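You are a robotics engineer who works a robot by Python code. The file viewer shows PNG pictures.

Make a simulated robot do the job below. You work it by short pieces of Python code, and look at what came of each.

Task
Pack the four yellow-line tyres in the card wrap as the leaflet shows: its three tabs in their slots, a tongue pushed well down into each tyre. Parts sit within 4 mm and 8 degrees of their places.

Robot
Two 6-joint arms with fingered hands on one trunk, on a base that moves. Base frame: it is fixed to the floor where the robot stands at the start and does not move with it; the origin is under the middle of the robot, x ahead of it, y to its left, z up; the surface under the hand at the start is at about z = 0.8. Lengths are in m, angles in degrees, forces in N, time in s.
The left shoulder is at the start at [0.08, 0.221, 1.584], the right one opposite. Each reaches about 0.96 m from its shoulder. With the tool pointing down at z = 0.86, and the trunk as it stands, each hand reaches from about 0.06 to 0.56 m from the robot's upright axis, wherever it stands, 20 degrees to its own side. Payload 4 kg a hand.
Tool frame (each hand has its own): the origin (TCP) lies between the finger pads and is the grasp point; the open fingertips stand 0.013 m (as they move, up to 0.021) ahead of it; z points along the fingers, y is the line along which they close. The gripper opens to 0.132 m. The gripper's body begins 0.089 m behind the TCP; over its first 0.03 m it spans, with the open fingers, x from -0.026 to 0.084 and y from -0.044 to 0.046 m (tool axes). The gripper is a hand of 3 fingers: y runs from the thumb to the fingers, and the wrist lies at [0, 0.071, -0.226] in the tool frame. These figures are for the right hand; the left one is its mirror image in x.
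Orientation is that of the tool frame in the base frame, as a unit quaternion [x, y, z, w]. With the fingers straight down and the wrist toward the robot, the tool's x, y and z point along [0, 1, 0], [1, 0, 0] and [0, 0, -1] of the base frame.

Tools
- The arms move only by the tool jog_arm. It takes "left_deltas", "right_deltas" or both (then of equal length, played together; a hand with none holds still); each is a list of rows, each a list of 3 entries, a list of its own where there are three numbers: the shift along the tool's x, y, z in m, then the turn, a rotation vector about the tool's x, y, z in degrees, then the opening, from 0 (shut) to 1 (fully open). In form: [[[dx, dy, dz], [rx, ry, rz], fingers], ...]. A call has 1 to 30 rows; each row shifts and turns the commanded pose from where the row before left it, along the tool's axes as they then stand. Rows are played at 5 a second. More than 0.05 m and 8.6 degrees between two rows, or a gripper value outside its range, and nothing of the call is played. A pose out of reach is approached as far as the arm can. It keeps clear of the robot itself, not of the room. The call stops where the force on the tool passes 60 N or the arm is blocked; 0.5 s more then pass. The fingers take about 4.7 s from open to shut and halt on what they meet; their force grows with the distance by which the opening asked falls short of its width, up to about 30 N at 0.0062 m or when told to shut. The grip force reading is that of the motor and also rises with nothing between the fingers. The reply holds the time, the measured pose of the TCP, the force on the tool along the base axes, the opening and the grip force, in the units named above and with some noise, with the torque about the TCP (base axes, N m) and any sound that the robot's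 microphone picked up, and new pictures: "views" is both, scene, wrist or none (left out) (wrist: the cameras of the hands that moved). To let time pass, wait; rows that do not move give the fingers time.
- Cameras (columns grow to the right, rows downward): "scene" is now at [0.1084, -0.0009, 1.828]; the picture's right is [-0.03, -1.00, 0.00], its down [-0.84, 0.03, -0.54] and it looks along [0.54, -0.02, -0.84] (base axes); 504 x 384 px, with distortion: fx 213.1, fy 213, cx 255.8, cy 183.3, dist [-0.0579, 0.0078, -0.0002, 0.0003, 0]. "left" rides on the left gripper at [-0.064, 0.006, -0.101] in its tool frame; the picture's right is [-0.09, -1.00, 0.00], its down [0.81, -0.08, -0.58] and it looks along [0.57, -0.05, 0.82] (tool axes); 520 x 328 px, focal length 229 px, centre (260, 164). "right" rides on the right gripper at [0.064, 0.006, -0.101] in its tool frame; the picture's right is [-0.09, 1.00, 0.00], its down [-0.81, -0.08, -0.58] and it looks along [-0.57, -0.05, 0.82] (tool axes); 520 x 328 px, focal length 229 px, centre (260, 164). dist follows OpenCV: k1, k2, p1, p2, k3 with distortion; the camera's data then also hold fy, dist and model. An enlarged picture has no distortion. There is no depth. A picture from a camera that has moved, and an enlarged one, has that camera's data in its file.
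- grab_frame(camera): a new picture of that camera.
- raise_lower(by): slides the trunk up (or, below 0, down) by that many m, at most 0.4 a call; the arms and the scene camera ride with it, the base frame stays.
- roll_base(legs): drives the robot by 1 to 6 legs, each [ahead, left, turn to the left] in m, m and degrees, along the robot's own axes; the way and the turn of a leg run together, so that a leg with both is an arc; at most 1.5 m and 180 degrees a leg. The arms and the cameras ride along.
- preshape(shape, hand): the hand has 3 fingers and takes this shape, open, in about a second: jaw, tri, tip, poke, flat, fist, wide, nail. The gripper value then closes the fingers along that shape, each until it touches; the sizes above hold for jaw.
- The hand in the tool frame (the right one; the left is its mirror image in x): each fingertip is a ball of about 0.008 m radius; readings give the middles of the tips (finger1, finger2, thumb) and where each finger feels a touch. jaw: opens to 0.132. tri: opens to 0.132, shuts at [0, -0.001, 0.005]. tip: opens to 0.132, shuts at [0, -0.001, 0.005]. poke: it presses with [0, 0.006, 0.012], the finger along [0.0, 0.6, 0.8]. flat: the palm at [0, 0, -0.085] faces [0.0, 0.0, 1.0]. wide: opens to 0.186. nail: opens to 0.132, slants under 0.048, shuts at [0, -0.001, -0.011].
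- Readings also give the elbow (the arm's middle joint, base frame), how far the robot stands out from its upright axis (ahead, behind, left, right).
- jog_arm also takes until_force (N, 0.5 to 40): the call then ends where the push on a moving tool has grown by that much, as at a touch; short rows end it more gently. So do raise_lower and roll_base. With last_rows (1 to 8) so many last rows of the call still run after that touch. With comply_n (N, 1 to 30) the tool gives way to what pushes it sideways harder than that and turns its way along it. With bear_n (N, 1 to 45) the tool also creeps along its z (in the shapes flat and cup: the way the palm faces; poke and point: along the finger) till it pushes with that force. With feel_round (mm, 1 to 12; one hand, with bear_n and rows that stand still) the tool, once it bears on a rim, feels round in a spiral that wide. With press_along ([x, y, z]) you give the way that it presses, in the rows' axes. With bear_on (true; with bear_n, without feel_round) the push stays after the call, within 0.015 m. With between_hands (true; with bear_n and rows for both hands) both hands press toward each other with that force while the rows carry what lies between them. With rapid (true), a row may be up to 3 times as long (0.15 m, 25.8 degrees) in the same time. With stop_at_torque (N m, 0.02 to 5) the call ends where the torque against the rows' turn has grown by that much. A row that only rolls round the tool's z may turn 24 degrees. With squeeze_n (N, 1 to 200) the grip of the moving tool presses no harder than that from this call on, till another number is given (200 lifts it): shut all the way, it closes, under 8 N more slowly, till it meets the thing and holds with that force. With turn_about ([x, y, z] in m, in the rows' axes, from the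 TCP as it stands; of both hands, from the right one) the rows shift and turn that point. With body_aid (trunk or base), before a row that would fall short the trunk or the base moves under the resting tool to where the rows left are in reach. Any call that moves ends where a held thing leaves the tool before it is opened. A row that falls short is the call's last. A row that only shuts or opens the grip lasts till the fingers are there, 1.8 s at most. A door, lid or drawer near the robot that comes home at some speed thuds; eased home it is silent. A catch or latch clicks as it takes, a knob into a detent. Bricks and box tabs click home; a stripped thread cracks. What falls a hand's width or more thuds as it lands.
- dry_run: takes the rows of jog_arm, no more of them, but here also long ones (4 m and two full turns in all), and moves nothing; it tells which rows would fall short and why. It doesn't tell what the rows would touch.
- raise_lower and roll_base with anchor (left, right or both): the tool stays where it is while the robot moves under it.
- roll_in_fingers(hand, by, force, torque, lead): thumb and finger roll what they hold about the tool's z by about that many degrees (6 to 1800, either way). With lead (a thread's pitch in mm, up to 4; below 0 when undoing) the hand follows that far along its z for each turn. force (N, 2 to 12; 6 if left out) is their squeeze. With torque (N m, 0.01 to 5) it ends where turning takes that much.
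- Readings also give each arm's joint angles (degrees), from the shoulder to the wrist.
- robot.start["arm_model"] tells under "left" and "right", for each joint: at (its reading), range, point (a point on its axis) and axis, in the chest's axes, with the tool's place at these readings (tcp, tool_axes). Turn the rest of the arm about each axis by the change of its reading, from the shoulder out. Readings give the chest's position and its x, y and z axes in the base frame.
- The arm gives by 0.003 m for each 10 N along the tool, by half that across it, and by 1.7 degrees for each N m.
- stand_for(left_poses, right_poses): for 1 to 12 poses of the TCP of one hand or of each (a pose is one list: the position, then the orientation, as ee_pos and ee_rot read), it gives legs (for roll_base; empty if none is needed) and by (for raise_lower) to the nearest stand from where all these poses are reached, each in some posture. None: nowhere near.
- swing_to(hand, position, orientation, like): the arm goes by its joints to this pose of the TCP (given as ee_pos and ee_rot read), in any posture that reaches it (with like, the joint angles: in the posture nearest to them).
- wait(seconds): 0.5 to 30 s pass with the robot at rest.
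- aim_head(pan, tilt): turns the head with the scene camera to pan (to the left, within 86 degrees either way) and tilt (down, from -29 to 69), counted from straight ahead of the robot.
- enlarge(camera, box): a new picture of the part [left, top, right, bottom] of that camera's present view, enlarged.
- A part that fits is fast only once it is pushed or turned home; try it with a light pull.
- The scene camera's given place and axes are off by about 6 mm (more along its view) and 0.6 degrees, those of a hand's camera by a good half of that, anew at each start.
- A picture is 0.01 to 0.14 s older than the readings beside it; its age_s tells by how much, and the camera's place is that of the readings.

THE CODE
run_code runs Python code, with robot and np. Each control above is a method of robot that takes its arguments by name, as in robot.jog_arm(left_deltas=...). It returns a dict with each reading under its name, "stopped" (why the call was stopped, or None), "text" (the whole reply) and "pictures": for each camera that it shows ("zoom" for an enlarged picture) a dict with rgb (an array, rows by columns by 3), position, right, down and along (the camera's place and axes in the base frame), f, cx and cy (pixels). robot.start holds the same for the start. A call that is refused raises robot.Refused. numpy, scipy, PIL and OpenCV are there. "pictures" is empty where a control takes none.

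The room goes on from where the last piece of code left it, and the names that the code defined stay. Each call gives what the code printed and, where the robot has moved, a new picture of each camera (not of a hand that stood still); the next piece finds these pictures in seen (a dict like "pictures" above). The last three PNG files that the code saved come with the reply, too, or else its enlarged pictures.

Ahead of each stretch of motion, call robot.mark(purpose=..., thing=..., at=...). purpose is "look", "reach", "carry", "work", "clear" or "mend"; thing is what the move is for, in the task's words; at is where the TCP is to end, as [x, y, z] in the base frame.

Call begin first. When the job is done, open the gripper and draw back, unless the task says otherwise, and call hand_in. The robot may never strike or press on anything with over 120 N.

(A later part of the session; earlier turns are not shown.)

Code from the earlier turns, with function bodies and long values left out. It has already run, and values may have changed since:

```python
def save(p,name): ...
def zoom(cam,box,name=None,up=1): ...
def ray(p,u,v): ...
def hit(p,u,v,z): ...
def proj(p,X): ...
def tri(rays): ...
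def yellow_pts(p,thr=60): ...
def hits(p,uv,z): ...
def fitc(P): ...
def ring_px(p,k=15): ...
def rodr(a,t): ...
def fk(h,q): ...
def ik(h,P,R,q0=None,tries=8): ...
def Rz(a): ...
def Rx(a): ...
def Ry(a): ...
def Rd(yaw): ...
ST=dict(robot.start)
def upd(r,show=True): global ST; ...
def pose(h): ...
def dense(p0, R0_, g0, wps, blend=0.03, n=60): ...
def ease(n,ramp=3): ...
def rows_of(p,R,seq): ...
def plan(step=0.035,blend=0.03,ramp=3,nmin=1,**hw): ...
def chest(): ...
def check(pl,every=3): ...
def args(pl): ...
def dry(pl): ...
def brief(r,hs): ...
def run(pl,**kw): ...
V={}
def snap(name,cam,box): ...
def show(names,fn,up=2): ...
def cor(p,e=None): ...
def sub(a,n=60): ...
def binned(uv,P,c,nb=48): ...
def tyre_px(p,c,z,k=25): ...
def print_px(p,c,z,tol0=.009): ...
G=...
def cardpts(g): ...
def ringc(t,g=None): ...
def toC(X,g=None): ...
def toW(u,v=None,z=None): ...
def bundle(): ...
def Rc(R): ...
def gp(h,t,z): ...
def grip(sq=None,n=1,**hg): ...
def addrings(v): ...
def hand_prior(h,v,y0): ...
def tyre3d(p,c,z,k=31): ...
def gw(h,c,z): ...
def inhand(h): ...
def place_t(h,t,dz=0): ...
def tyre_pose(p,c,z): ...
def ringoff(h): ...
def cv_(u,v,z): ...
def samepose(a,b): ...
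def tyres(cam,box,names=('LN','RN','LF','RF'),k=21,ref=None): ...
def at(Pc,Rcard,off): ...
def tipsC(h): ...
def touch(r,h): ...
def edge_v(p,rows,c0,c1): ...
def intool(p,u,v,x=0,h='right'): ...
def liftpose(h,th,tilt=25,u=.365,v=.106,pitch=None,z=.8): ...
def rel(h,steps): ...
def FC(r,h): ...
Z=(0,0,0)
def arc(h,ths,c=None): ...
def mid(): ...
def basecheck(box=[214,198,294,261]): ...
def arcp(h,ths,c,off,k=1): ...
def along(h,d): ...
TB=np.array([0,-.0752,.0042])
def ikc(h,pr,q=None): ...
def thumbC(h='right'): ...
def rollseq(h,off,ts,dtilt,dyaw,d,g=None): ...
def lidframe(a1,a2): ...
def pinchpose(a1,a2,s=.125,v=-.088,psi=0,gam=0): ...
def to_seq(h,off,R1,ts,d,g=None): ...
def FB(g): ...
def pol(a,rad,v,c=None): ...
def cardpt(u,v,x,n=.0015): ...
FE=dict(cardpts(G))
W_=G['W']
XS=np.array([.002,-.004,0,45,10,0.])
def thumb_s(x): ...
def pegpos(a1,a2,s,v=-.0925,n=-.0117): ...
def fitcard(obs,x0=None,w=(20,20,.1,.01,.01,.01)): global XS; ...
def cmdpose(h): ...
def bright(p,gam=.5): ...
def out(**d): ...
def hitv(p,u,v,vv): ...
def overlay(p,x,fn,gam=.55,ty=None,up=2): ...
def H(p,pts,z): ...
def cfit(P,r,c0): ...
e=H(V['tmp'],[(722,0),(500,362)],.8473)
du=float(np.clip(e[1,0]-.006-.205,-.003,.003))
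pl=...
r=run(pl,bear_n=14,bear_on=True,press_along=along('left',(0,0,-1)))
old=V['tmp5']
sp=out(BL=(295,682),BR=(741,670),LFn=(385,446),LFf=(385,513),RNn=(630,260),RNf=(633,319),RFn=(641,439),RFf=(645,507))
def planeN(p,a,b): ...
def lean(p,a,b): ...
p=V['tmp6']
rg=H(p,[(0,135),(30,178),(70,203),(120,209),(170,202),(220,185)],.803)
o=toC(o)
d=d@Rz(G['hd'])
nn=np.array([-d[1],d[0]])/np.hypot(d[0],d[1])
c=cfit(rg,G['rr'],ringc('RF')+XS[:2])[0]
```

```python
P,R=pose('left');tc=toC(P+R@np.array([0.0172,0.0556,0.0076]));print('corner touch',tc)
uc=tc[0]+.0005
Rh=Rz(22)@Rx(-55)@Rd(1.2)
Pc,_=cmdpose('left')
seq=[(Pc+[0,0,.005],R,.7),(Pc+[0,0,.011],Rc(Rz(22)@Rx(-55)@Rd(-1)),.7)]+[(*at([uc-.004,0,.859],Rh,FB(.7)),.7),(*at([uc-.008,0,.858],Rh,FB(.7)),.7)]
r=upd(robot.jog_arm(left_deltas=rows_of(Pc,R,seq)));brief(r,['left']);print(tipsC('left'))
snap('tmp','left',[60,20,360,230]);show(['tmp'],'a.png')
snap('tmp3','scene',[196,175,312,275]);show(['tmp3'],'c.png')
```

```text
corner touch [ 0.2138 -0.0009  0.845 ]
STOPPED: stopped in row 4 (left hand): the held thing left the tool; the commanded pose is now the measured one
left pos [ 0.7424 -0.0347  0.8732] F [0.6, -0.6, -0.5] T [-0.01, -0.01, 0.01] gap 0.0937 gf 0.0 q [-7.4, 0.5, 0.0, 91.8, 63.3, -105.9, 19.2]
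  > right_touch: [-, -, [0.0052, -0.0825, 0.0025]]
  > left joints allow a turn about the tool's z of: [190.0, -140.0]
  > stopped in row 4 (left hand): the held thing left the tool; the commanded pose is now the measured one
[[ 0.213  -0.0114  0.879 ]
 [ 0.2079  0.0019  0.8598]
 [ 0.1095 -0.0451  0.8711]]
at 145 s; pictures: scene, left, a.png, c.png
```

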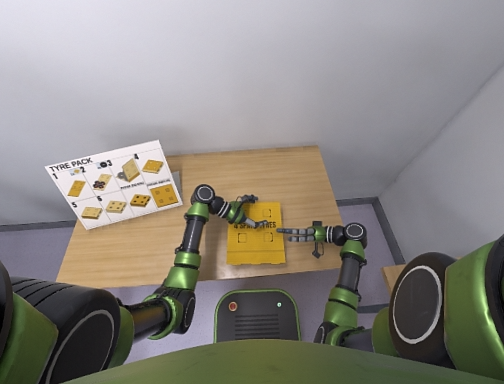

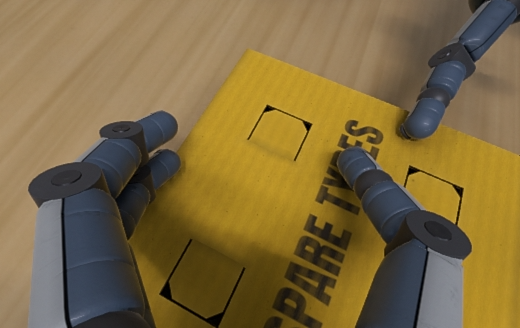

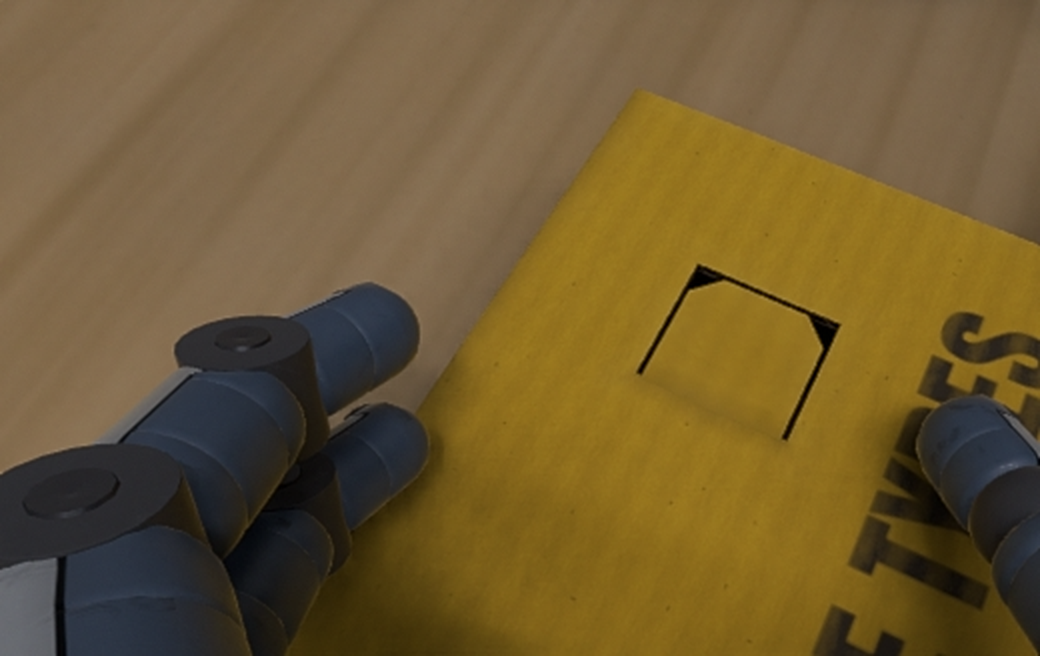

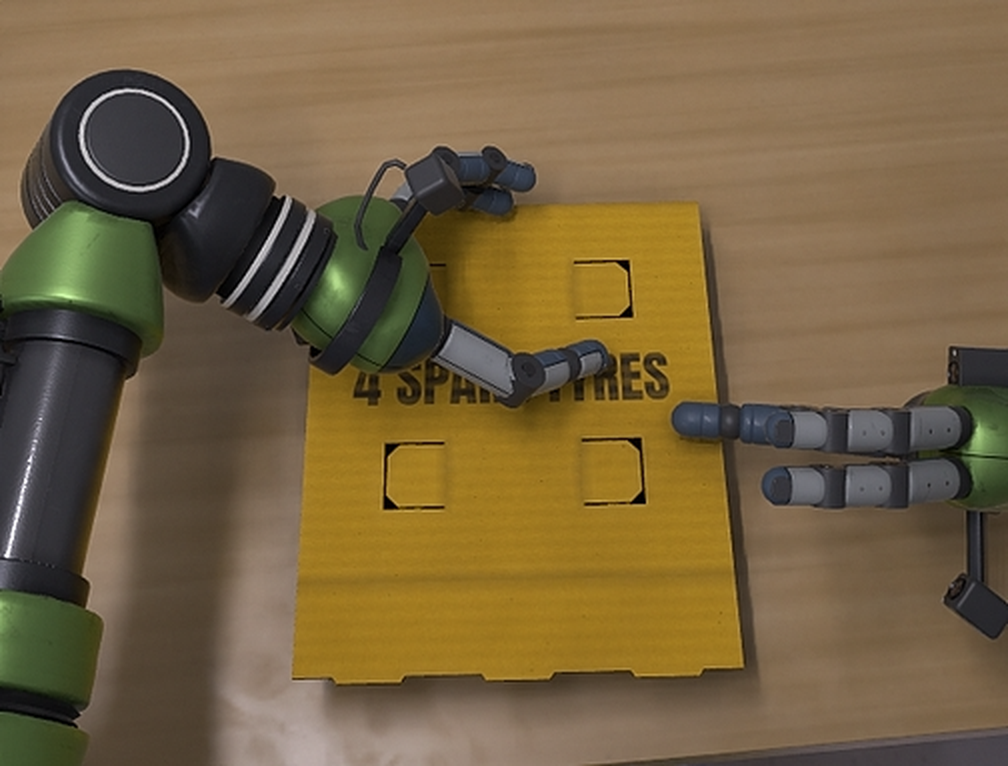

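```python
pl=dict(left=rel('left',[(-.005,0,-.002),(0,0,-.004),(.0005,0,-.004),(.001,0,-.002),(.001,0,0)]+[(.002,0,.0002)]*4+[(.001,0,0)]+[Z]*3))
r=run(pl,bear_n=14,bear_on=True,press_along=along('left',(0,0,-1)));print(tipsC('left'),FC(r,'left'),FC(r,'right'))
snap('tmp3','scene',[196,175,312,275]);show(['tmp3'],'c.png')
snap('tmp6','right',[0,255,110,328]);show([bright(V['tmp6'],.5)],'b.png')
snap('tmp5','right',[0,0,130,200]);show([bright(V['tmp5'],.5)],'a.png')
```

```text
left pos [ 0.7476 -0.0356  0.8668] F [-4.6, 1.5, 14.4] T [0.08, -0.78, 0.05] gap 0.0938 gf 0.0 q [-7.3, 1.0, 0.0, 90.1, 62.3, -104.7, 16.8]
  > left_mean force: [-3.69, 2.77, 15.39]
  > left_still pressing with: 14
  > left_touch: [-, [0.0158, 0.0573, 0.0135], -]
  > right_mean force: [0.3, -0.4, 0.88]
  > right_touch: [-, -, [0.0052, -0.0832, 0.0017]]
  > left joints allow a turn about the tool's z of: [190.0, -140.0]
[[ 0.218  -0.0107  0.8742]
 [ 0.2135  0.0027  0.8549]
 [ 0.1149 -0.0447  0.8632]] [-4.3073  1.6541 15.39  ] [ 0.398  -0.3026  0.88  ]
at 148 s; pictures: scene, left, c.png, b.png, a.png
```

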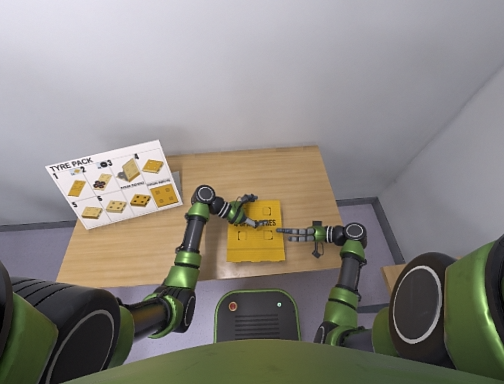

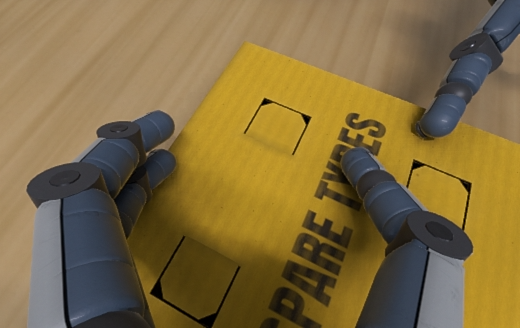

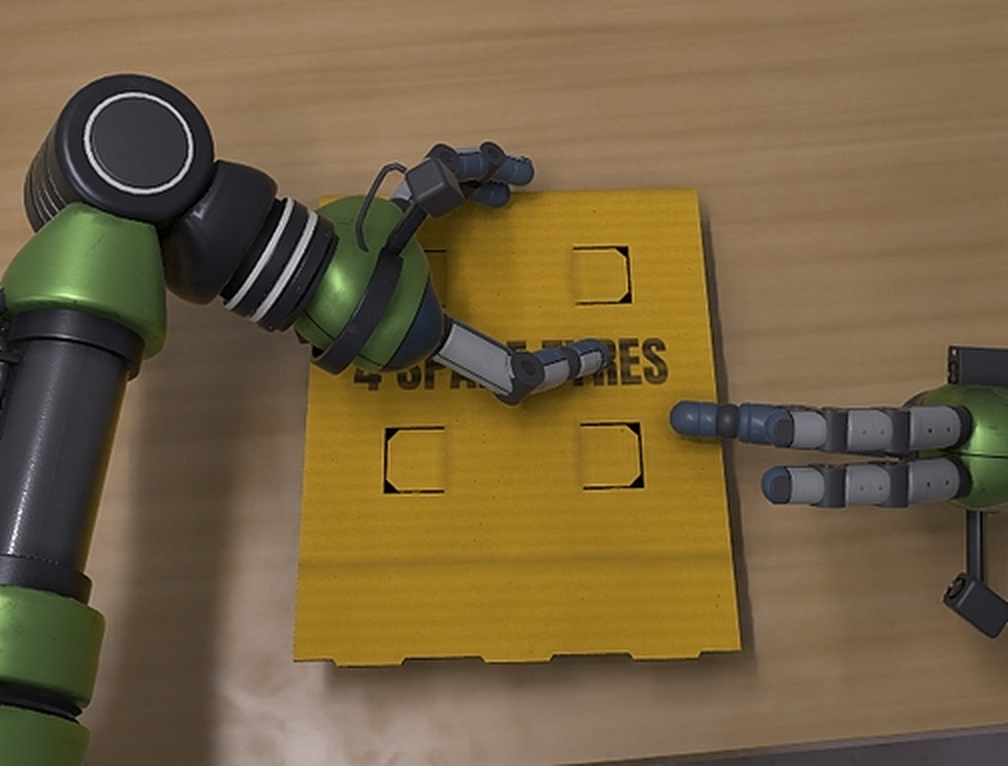

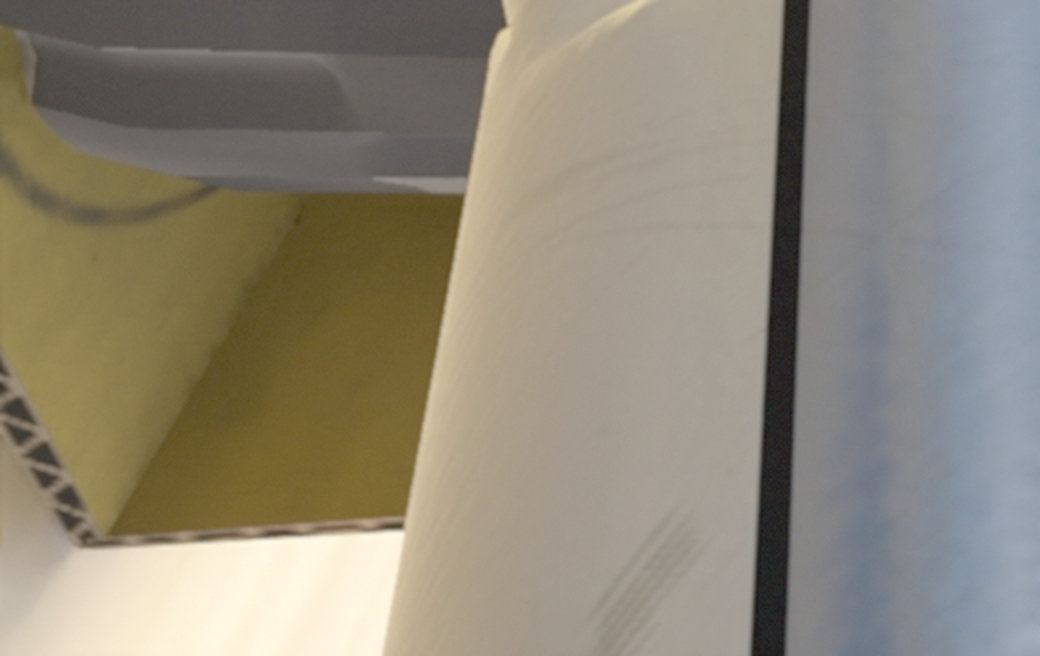

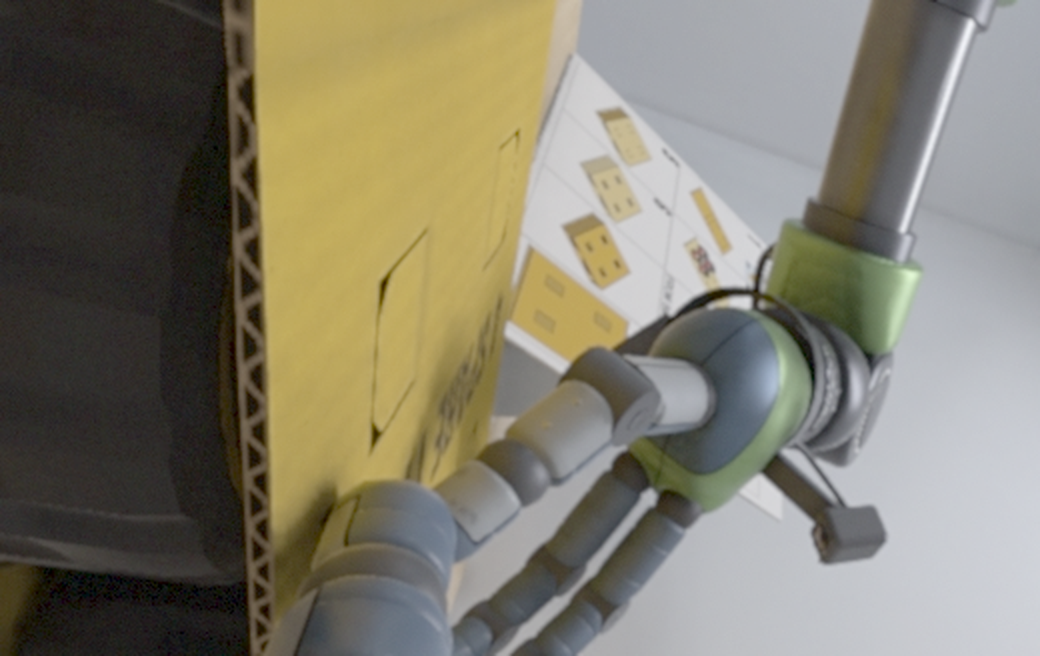

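```python
p=V['tmp6'];print('lean',lean(p,(80,547),(403,527)),lean(p,(106,535),(404,516)),'base',lean(p,(0,355),(106,535)))
sp=out(BL=(293,660),BR=(742,649),LFn=(385,428),LFf=(384,493),RNn=(629,246),RNf=(632,303),RFn=(640,422),RFf=(645,488))
print({k:H(V['tmp3'],[u[:2]],.848+(.222-cardpt(*FE[k],[.003,0,0,90,90,0])[0])*.033)[0] for k,u in sp.items()},H(V['tmp3'],[(696,189),(320,196)],.8484))
print('lid top',hitv(V['tmp5'],253,0,-.1095),hitv(V['tmp5'],274,630,-.1095))
RP=Rz(-15)@Rx(45)@Rd(100)
pl=plan(step=.03,blend=.02,right=[(pose('right')[0]+[0,0,.025],),at([-.022,-.02,.892],RP,TB),at([-.022,-.02,.875],RP,TB)])
check(pl,20);d=robot.dry_run(**args(pl));print(d['text'])
print([round(toC(p+R@TB)[2],3) for p,R,g in pl['right']])
```

```text
lean 94.0079403256089 94.52336878209739 base -0.011885666282769554
{'BL': array([-0.0305,  0.1024]), 'BR': array([-0.0311, -0.1108]), 'LFn': array([0.0835, 0.0613]), 'LFf': array([0.0493, 0.061 ]), 'RNn': array([ 0.1847, -0.0708]), 'RNf': array([ 0.1503, -0.0702]), 'RFn': array([ 0.0831, -0.07  ]), 'RFf': array([ 0.0483, -0.0701])} [[ 0.2194 -0.1107]
 [ 0.2209  0.1007]]
lid top [ 0.0034 -0.1095  0.855 ] [ 0.0849 -0.1095  0.8515]
right 0 [ 0.6096 -0.0885  0.9394] [  27.  -16.  101.   63.  -95. -127.] 0.0
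right 13 [0.5825 0.0651 0.9303] [ -42.  -22.  135.   -2. -105.  -41.] 0.0
right hand would fall short: row 5, 6, 7, 8, 9, 10, 11, 12, 13, 14 (row 5: the arm would meet the robot's body; short by 0.015 m and 6.0 degrees; another posture of the arm reaches the last pose; with body_aid the robot looks for a place from which the rows are in reach)
right fingertips at the last pose, as now bent (base frame): [[0.59, 0.124, 0.978], [0.612, 0.115, 0.981], [0.57, 0.017, 0.875]]
[np.float64(0.873), np.float64(0.884), np.float64(0.886), np.float64(0.883), np.float64(0.882), np.float64(0.881), np.float64(0.881), np.float64(0.882), np.float64(0.883), np.float64(0.885), np.float64(0.887), np.float64(0.889), np.float64(0.884), np.float64(0.875)]
at 148 s; pictures: scene
```

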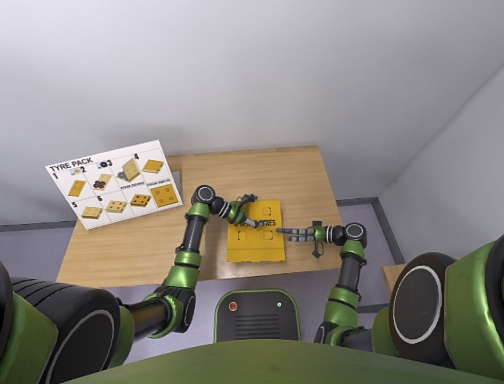

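```python
check(pl,1)
for nm,w in dict(
 a=[(pose('right')[0]+[0,0,.025],),at([.04,-.08,.892],Rz(-5)@Rx(62)@Rd(100),TB),at([-.022,-.03,.892],RP,TB),at([-.022,-.03,.875],RP,TB)],
 b=[(pose('right')[0]+[0,0,.025],),at([.02,-.08,.892],Rz(5)@Rx(70)@Rd(100),TB),at([-.022,-.04,.892],Rz(0)@Rx(55)@Rd(100),TB),at([-.022,-.04,.875],Rz(0)@Rx(55)@Rd(100),TB)],
 ).items():
    p2=plan(step=.03,blend=.02,right=w);print(nm,len(p2['right']),robot.dry_run(**args(p2))['text'])
print(ST['right_elbow'],toC(np.array(ST['right_elbow'])))
```

```text
right 0 [ 0.6096 -0.0885  0.9394] [  27.  -16.  101.   63.  -95. -127.] 0.0
right 1 [ 0.6089 -0.0848  0.951 ] [  27.  -17.  104.   62.  -95. -124.] 0.0
right 2 [ 0.6067 -0.0721  0.9541] [  24.  -20.  110.   58.  -93. -120.] 0.0
right 3 [ 0.6041 -0.0575  0.9534] [  21.  -23.  116.   52.  -91. -115.] 0.0
right 4 [ 0.6016 -0.0429  0.9527] [  17.  -26.  121.   47.  -88. -109.] 0.0
right 5 [ 0.599  -0.0283  0.9519] [  11.  -28.  125.   40.  -86. -101.] 0.0
right 6 [ 0.5964 -0.0137  0.9512] [  4. -30. 129.  33. -84. -93.] 0.0
right 7 [0.5938 0.0009 0.9505] [ -4. -31. 133.  25. -84. -82.] 0.0
right 8 [0.5912 0.0154 0.9498] [-13. -30. 135.  17. -86. -72.] 0.0
right 9 [0.5887 0.03   0.9491] [-23. -29. 137.  10. -90. -61.] 0.0
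right 10 [0.5861 0.0446 0.9483] [-31. -26. 138.   4. -97. -52.] 0.0
right 11 [0.5836 0.0586 0.9465] [ -39.  -23.  137.   -1. -104.  -44.] 0.0
right 12 [0.5825 0.065  0.9397] [ -42.  -22.  136.   -2. -107.  -41.] 0.0
right 13 [0.5825 0.0651 0.9303] [ -42.  -22.  135.   -2. -105.  -41.] 0.0
a 14 every row is in reach
right fingertips at the last pose, as now bent (base frame): [[0.587, 0.115, 0.977], [0.609, 0.106, 0.981], [0.567, 0.007, 0.875]]
b 12 every row is in reach
right fingertips at the last pose, as now bent (base frame): [[0.551, 0.088, 0.994], [0.574, 0.084, 0.998], [0.564, -0.002, 0.875]]
[0.2691, -0.0793, 1.0341] [-0.2837 -0.1936  1.0341]
at 148 s; pictures: scene
```

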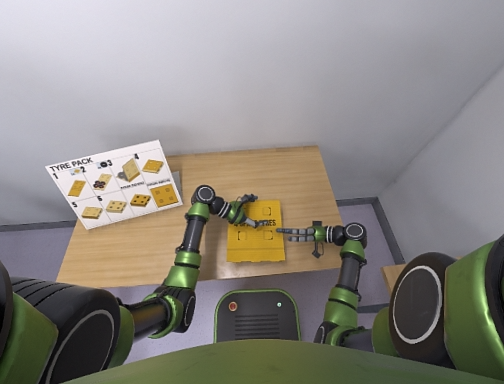

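```python
NC=TB+[-.005,-.0088,.0061]
def wallpt(c3,beta,s=.031,v=-.015,n=.0015):
    b=np.radians(beta);return np.array([c3[0]-s*np.cos(b)-n*np.sin(b),v,c3[1]-s*np.sin(b)+n*np.cos(b)])
robot.mark(purpose='reach',thing="the card wrap's front wall",at=at(wallpt((.0145,.856),0),RP,NC)[0].tolist())
w=[(pose('right')[0]+[0,0,.025],),at([.04,-.08,.892],Rz(-5)@Rx(62)@Rd(100),TB),at(wallpt((.0145,.882),0),RP,NC),at(wallpt((.0145,.858),0),RP,NC)]
pl=plan(step=.03,blend=.02,right=w);d=robot.dry_run(**args(pl));print(d['text'])
if 'every row' in d['text']:
    r=run(pl);print(thumbC(),FC(r,'left'))
    robot.mark(purpose='work',thing="fold the card wrap's front wall down",at=at(wallpt((.016,.853),90),RP,NC)[0].tolist())
    path=[((.0145,.854),2),((.0145,.849),8),((.0145,.846),17),((.0145,.8455),27),((.0147,.8455),37),((.015,.8455),46),((.015,.8455),52)]
    pl=dict(right=[(*at(wallpt(c,b),RP,NC),1.) for c,b in path]);pl['right']+=[pl['right'][-1]]*3
    r=run(pl);P,R=pose('right');print(toC(P+R@NC),wallpt(*path[-1]),FC(r,'left'),FC(r,'right'))
    snap('tmp','right',[0,60,330,268]);show([bright(V['tmp'],.7)],'a.png')
    snap('tmp3','scene',[196,175,312,275]);show(['tmp3'],'c.png')
```

```text
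every row is in reach
right fingertips at the last pose, as now bent (base frame): [[0.592, 0.132, 0.971], [0.614, 0.123, 0.975], [0.571, 0.025, 0.869]]
right pos [0.5868 0.0731 0.9253] F [-0.1, -0.2, -0.2] T [-0.02, 0.04, -0.05] gap 0.1312 gf 0.0 q [-43.3, -22.0, 0.0, 133.9, -3.0, -103.9, -39.2]
  > left_still pressing with: 14
  > left_touch: [-, [0.0159, 0.0553, 0.0133], -]
  > right joints allow a turn about the tool's z of: [30.0, -110.0]
[-0.0199 -0.0112  0.87  ] [-2.0457  0.9774 14.7   ]
right pos [0.592  0.0711 0.889 ] F [-2.6, 2.6, 5.3] T [-0.2, 0.21, -0.14] gap 0.1317 gf 0.0 q [-41.9, -22.1, 0.0, 127.8, -2.4, -98.4, -40.1]
  > left_mean force: [-1.59, -0.39, 13.35]
  > left_still pressing with: 14
  > left_touch: [-, [0.0164, 0.0582, 0.0142], -]
  > right_mean force: [-2.83, 1.71, 5.77]
  > right_touch: [-, -, [-0.0051, -0.0839, 0.0098]]
  > right joints allow a turn about the tool's z of: [230.0, -110.0]
[-0.0093 -0.015   0.8242] [-0.0053 -0.015   0.822 ] [-1.4225 -0.8103 13.35  ] [-3.19  0.87  5.77]
at 155 s; pictures: scene, right, a.png, c.png
```

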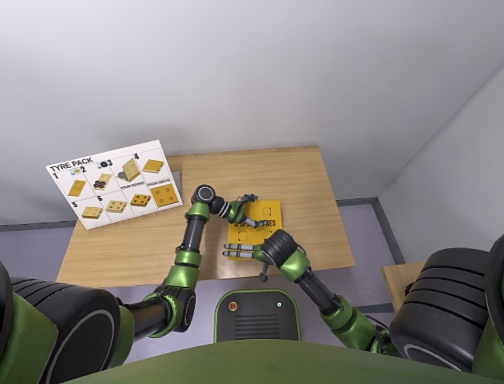

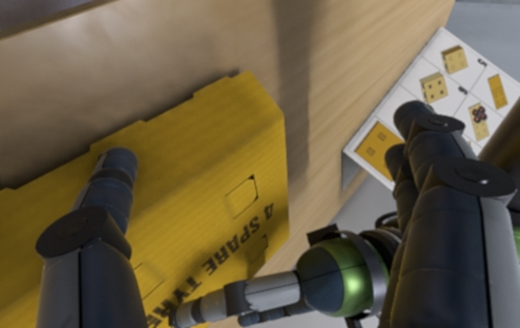

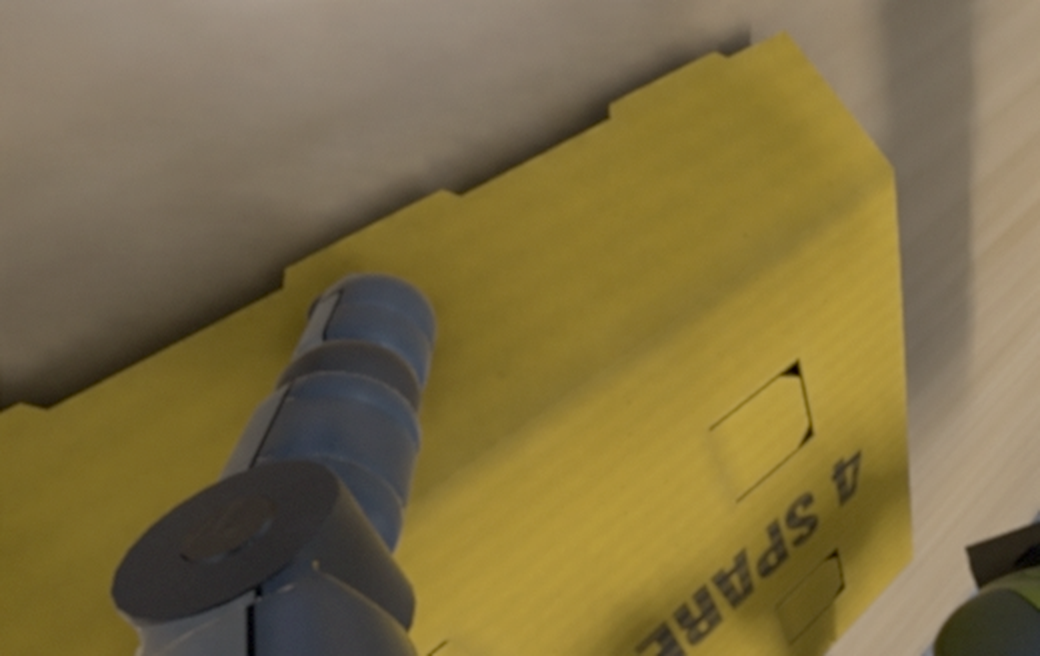

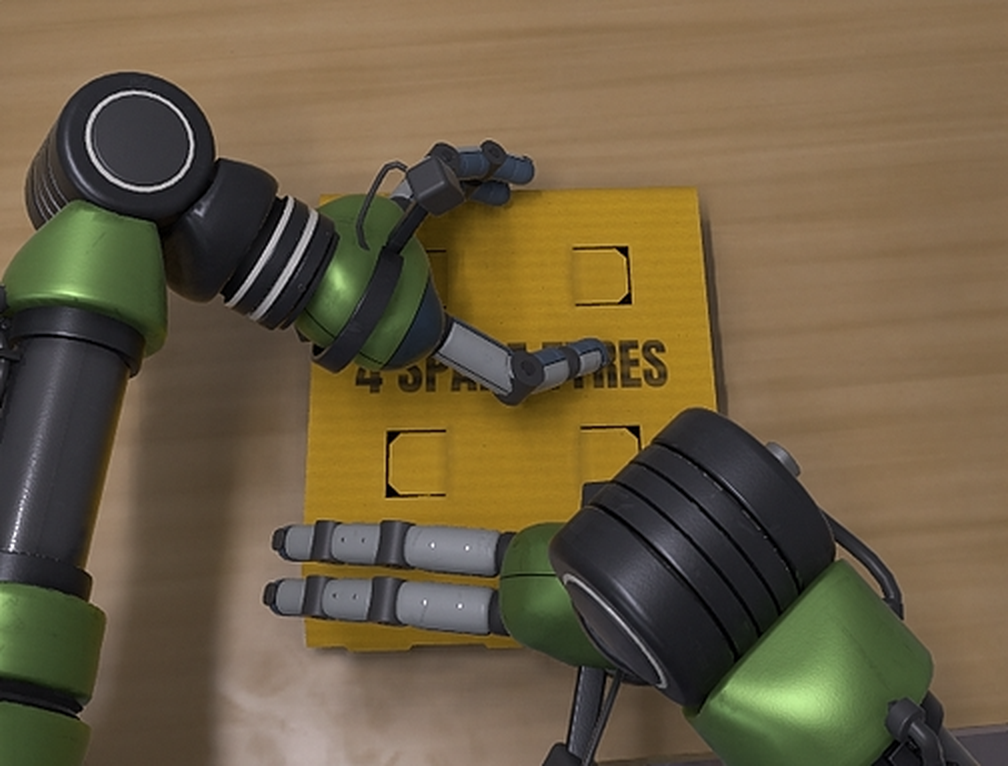

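```python
t0=thumbC();print(t0)
def RPy(y): return Rz(-15)@Rx(45)@Rd(y)
P,R=pose('right');dR=R@Rc(RP).T
path=[((-.0115,.829),96),((-.008,.825),91),((-.005,.8225),86),((-.0025,.822),83),((-.001,.825),82),((.001,.8285),82),((.003,.8285),82),((.0048,.828),82)]
pl=dict(right=[])
for (u,z),y in path:
    R1=dR@Rc(RPy(y));pl['right'].append((toW(u,t0[1],z)-R1@TB,R1,1.))
pl['right']+=[pl['right'][-1]]*3
d=robot.dry_run(**args(pl));print(d['text'])
if 'every row' in d['text']:
    r=run(pl);print(thumbC(),FC(r,'left'),FC(r,'right'))
    snap('tmp','right',[0,60,330,268]);show([bright(V['tmp'],.7)],'a.png')
    snap('tmp3','scene',[196,175,312,275]);show(['tmp3'],'c.png')
```

```text
[-0.0151 -0.0121  0.8341]
every row is in reach
right fingertips at the last pose, as now bent (base frame): [[0.661, 0.102, 0.93], [0.68, 0.088, 0.929], [0.598, 0.015, 0.826]]
right pos [0.631  0.0525 0.8809] F [-5.8, -0.4, -0.9] T [0.04, 0.38, -0.26] gap 0.1322 gf 0.2 q [-31.0, -15.4, 0.0, 121.3, 8.1, -106.4, -34.5]
  > left_mean force: [5.04, -2.21, 12.61]
  > left_still pressing with: 14
  > left_touch: [-, [0.0158, 0.0607, 0.0128], -]
  > right_mean force: [-6.15, 0.56, 0.55]
  > right_touch: [-, -, [-0.006, -0.075, 0.0062]]
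  > right joints allow a turn about the tool's z of: [210.0, -120.0]
[ 0.0038 -0.013   0.8259] [ 5.4525 -0.7459 12.61  ] [-6.0684 -1.1449  0.55  ]
at 158 s; pictures: scene, right, left, a.png, c.png
```

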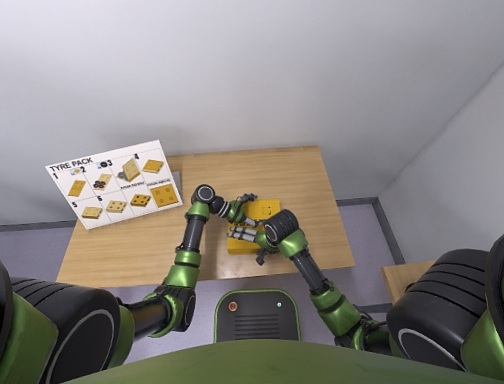

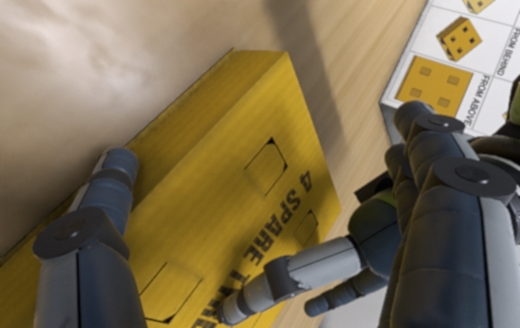

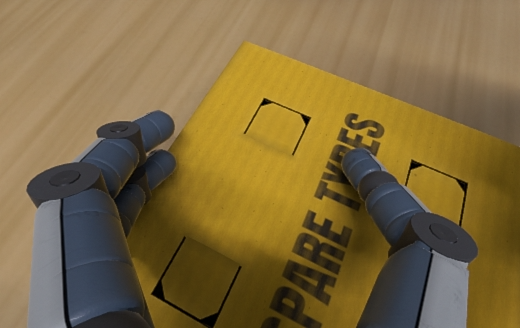

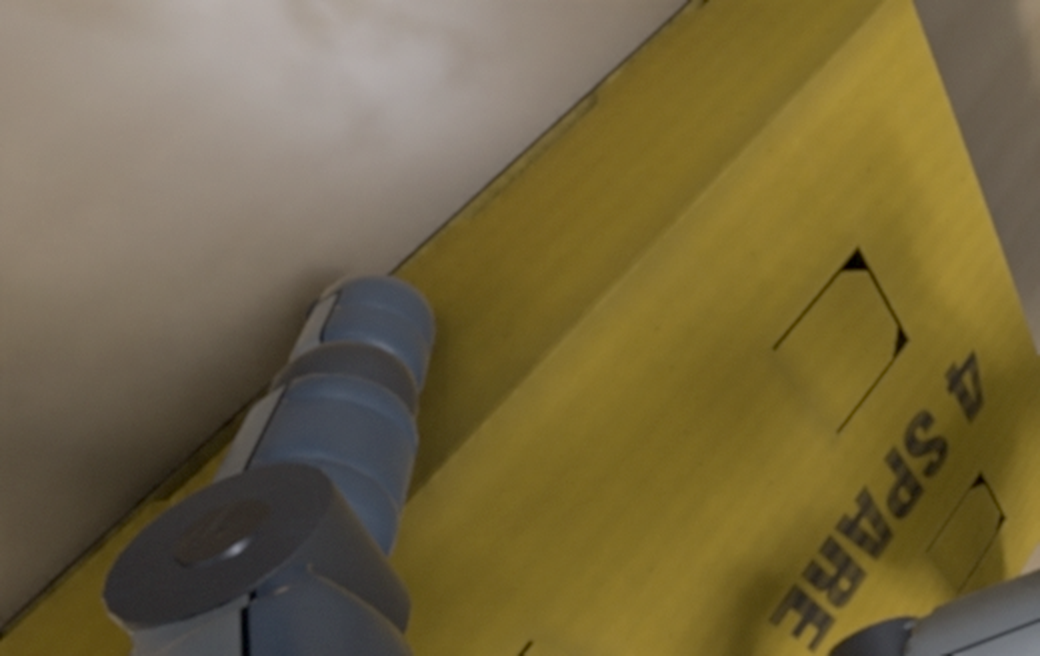

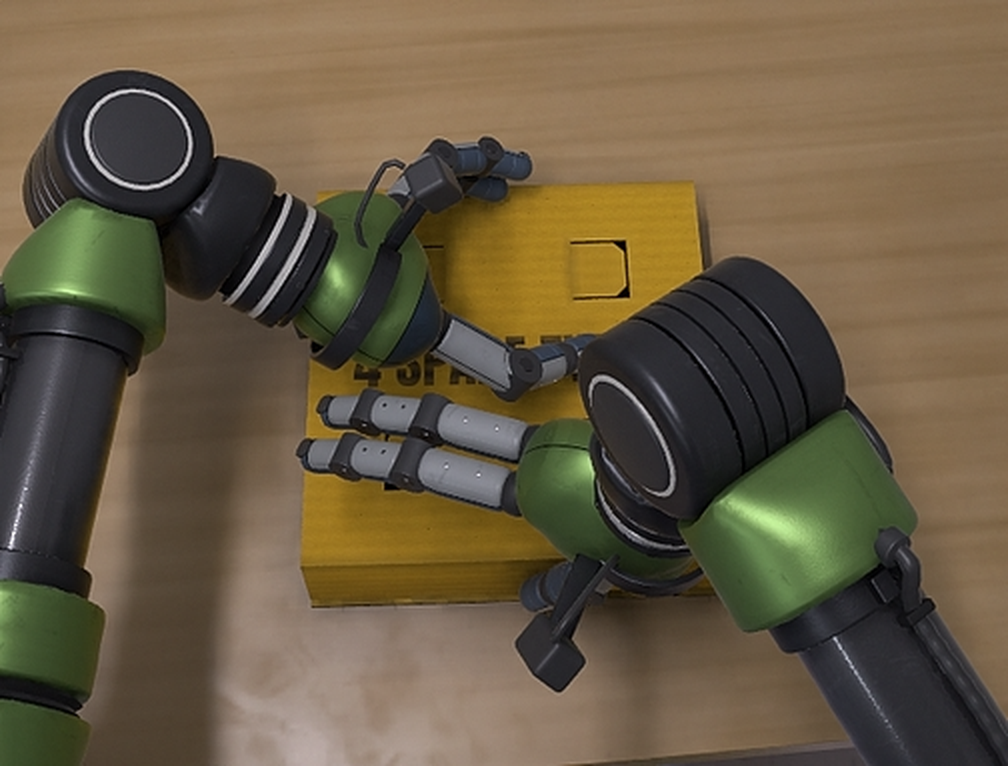

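```python
def avg(name,cam,box,n=4):
    ps=[zoom(cam,box) for i in range(n)];p=dict(ps[0]);p['rgb']=np.mean([q['rgb'] for q in ps],0).astype(np.uint8);p['cam']=cam;V[name]=p;return p
def con(p):
    a=np.asarray(p['rgb']).astype(float);lo,hi=np.percentile(a[...,0],[.3,99.7]);return np.clip((a-lo*.8)/(hi-lo*.8)*255,0,255).astype(np.uint8)
avg('tmp','right',[150,30,310,135]);show([con(V['tmp'])],'a.png')
avg('tmp2','scene',[222,240,258,262]);show([con(V['tmp2'])],'b.png')
```

```text
at 158 s; pictures: a.png, b.png
```

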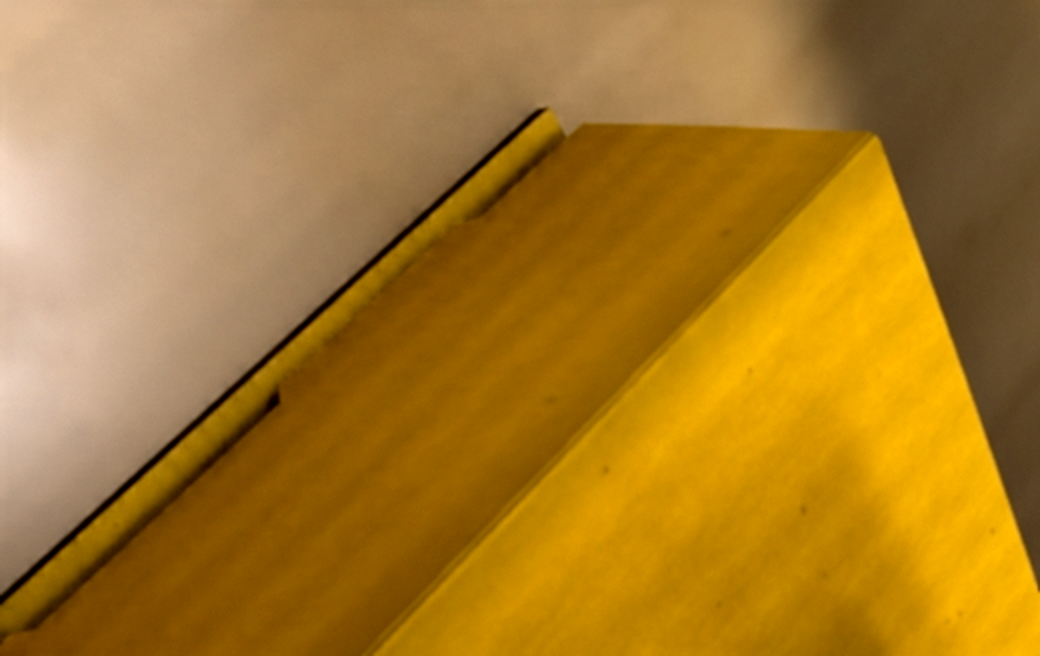

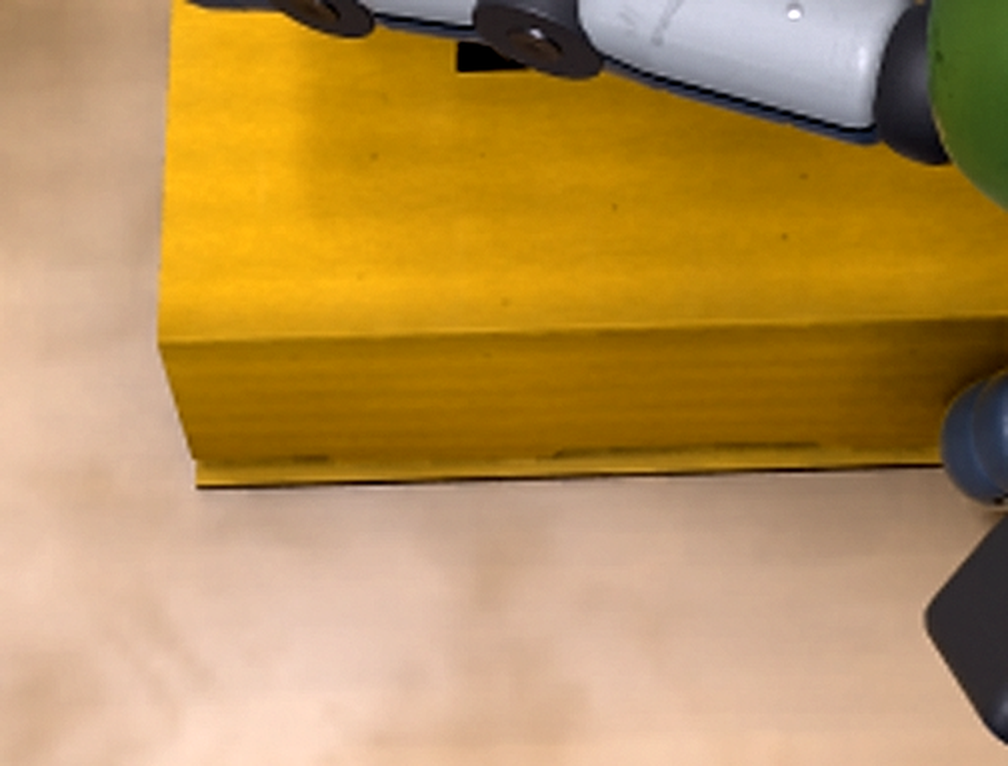

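```python
def corner(p,FL,BL,C3):
    f=toC(hit(cor(p),FL[0]/2,FL[1]/2,.803));b=hitv(p,*BL,f[1]);c=hitv(p,*C3,f[1])
    print('FL',f,'wall end (outer) rel',(b-f)[[0,2]],'c3 outer rel',(c-f)[[0,2]],'beta',np.degrees(np.arctan2(c[2]-b[2],c[0]-b[0])).round(1),'len',np.linalg.norm(c-b).round(4))
corner(V['tmp'],(549,107),(583,124),(875,132))
corner(V['tmp2'],(197,486),(193,457),(159,345))
```

```text
FL [0.0047 0.0987 0.803 ] wall end (outer) rel [0.0026 0.0047] c3 outer rel [0.0072 0.0488] beta 84.0 len 0.0444
FL [0.0073 0.102  0.803 ] wall end (outer) rel [0.0026 0.006 ] c3 outer rel [0.0072 0.0487] beta 83.9 len 0.0429
at 158 s; pictures: none, as the robot has not moved
```

```python
robot.mark(purpose='work',thing="press the card wrap's front wall against the tyres",at=(pose('right')[0]+cv_(.006,0,.0015)).tolist())
pl=dict(right=rel('right',[(.002,0,.0006),(.002,0,.0005),(.0018,0,.0004)]+[Z]*3))
r=run(pl);print(thumbC(),FC(r,'left'),FC(r,'right'))
avg('tmp','right',[150,30,310,135]);show([con(V['tmp'])],'a.png')
avg('tmp2','scene',[222,240,258,262]);show([con(V['tmp2'])],'b.png')
```

```text
right pos [0.6349 0.0513 0.8812] F [-10.3, 1.2, 0.2] T [0.04, 0.45, -0.46] gap 0.1322 gf 0.0 q [-30.3, -14.7, 0.0, 120.9, 8.2, -107.0, -34.7]
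  > left_mean force: [8.17, 0.2, 12.82]
  > left_still pressing with: 14
  > left_touch: [-, [0.016, 0.0579, 0.0137], -]
  > right_mean force: [-9.6, 1.35, 0.08]
  > right_touch: [-, -, [-0.0061, -0.0715, 0.0055]]
  > right joints allow a turn about the tool's z of: [210.0, -120.0]
[ 0.0075 -0.013   0.8263] [ 7.8032  2.4288 12.82  ] [-9.6029 -1.3295  0.08  ]
at 160 s; pictures: scene, right, a.png, b.png
```

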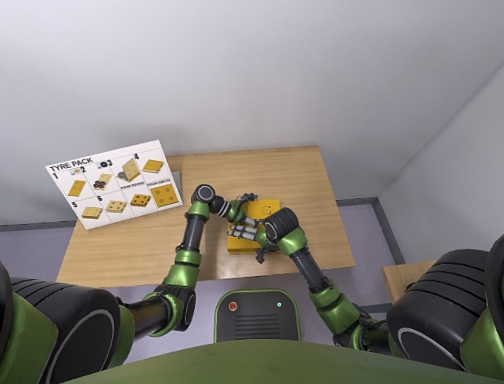

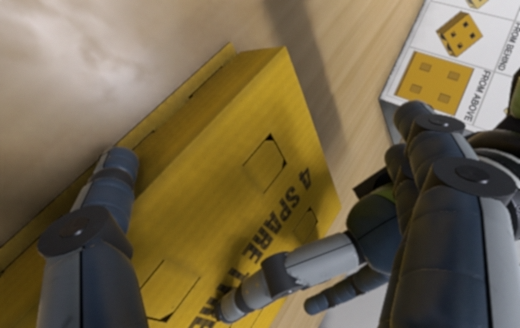

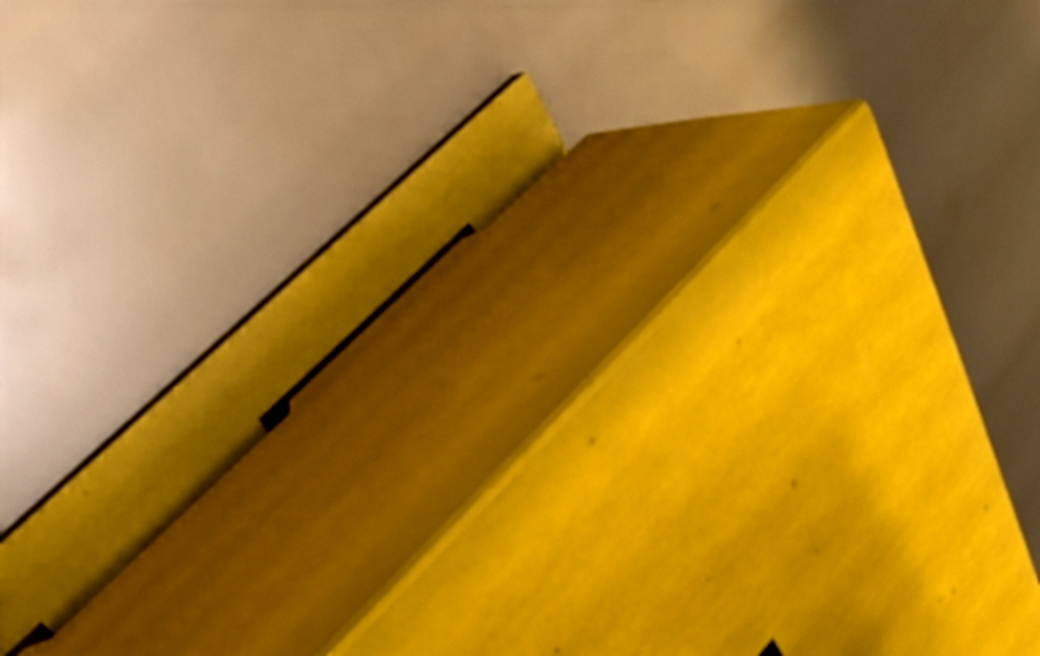

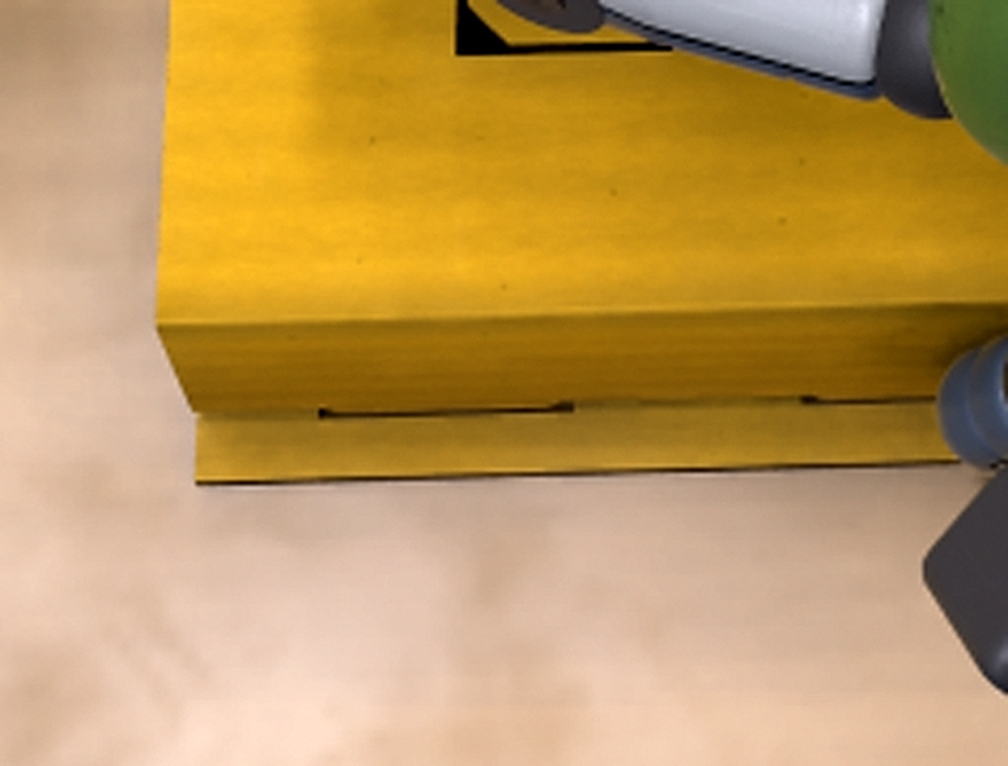

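```python
corner(V['tmp'],(523,72),(588,134),(865,99))
corner(V['tmp2'],(195,482),(192,410),(157,326))
pl=dict(right=rel('right',[(.002,0,.0006),(.0018,0,.0005)]+[Z]*3))
r=run(pl);print(thumbC(),FC(r,'left'),FC(r,'right'))
avg('tmp','right',[150,30,310,135]);show([con(V['tmp'])],'a.png')
avg('tmp2','scene',[222,240,258,262]);show([con(V['tmp2'])],'b.png')
```

```text
FL [0.0034 0.0974 0.803 ] wall end (outer) rel [0.0083 0.006 ] c3 outer rel [0.0084 0.0502] beta 90.0 len 0.0442
FL [0.0078 0.1023 0.803 ] wall end (outer) rel [0.0084 0.007 ] c3 outer rel [0.009  0.0494] beta 89.2 len 0.0424
right pos [0.6399 0.0498 0.8817] F [-11.9, 3.4, -0.6] T [0.08, 0.53, -0.59] gap 0.1316 gf 0.0 q [-30.0, -14.2, 0.0, 120.7, 8.4, -107.3, -34.8]
  > left_mean force: [10.42, -1.41, 13.26]
  > left_still pressing with: 14
  > left_touch: [-, [0.0167, 0.0597, 0.0136], [0.0046, -0.0617, 0.0141]]
  > right_mean force: [-11.81, 2.78, -0.03]
  > right_touch: [-, -, [-0.0064, -0.0659, -0.0166]]
  > right joints allow a turn about the tool's z of: [30.0, -120.0]
[ 0.0124 -0.0129  0.8268] [10.408   1.4962 13.26  ] [-12.1199  -0.559   -0.03  ]
at 162 s; pictures: scene, right, a.png, b.png
```

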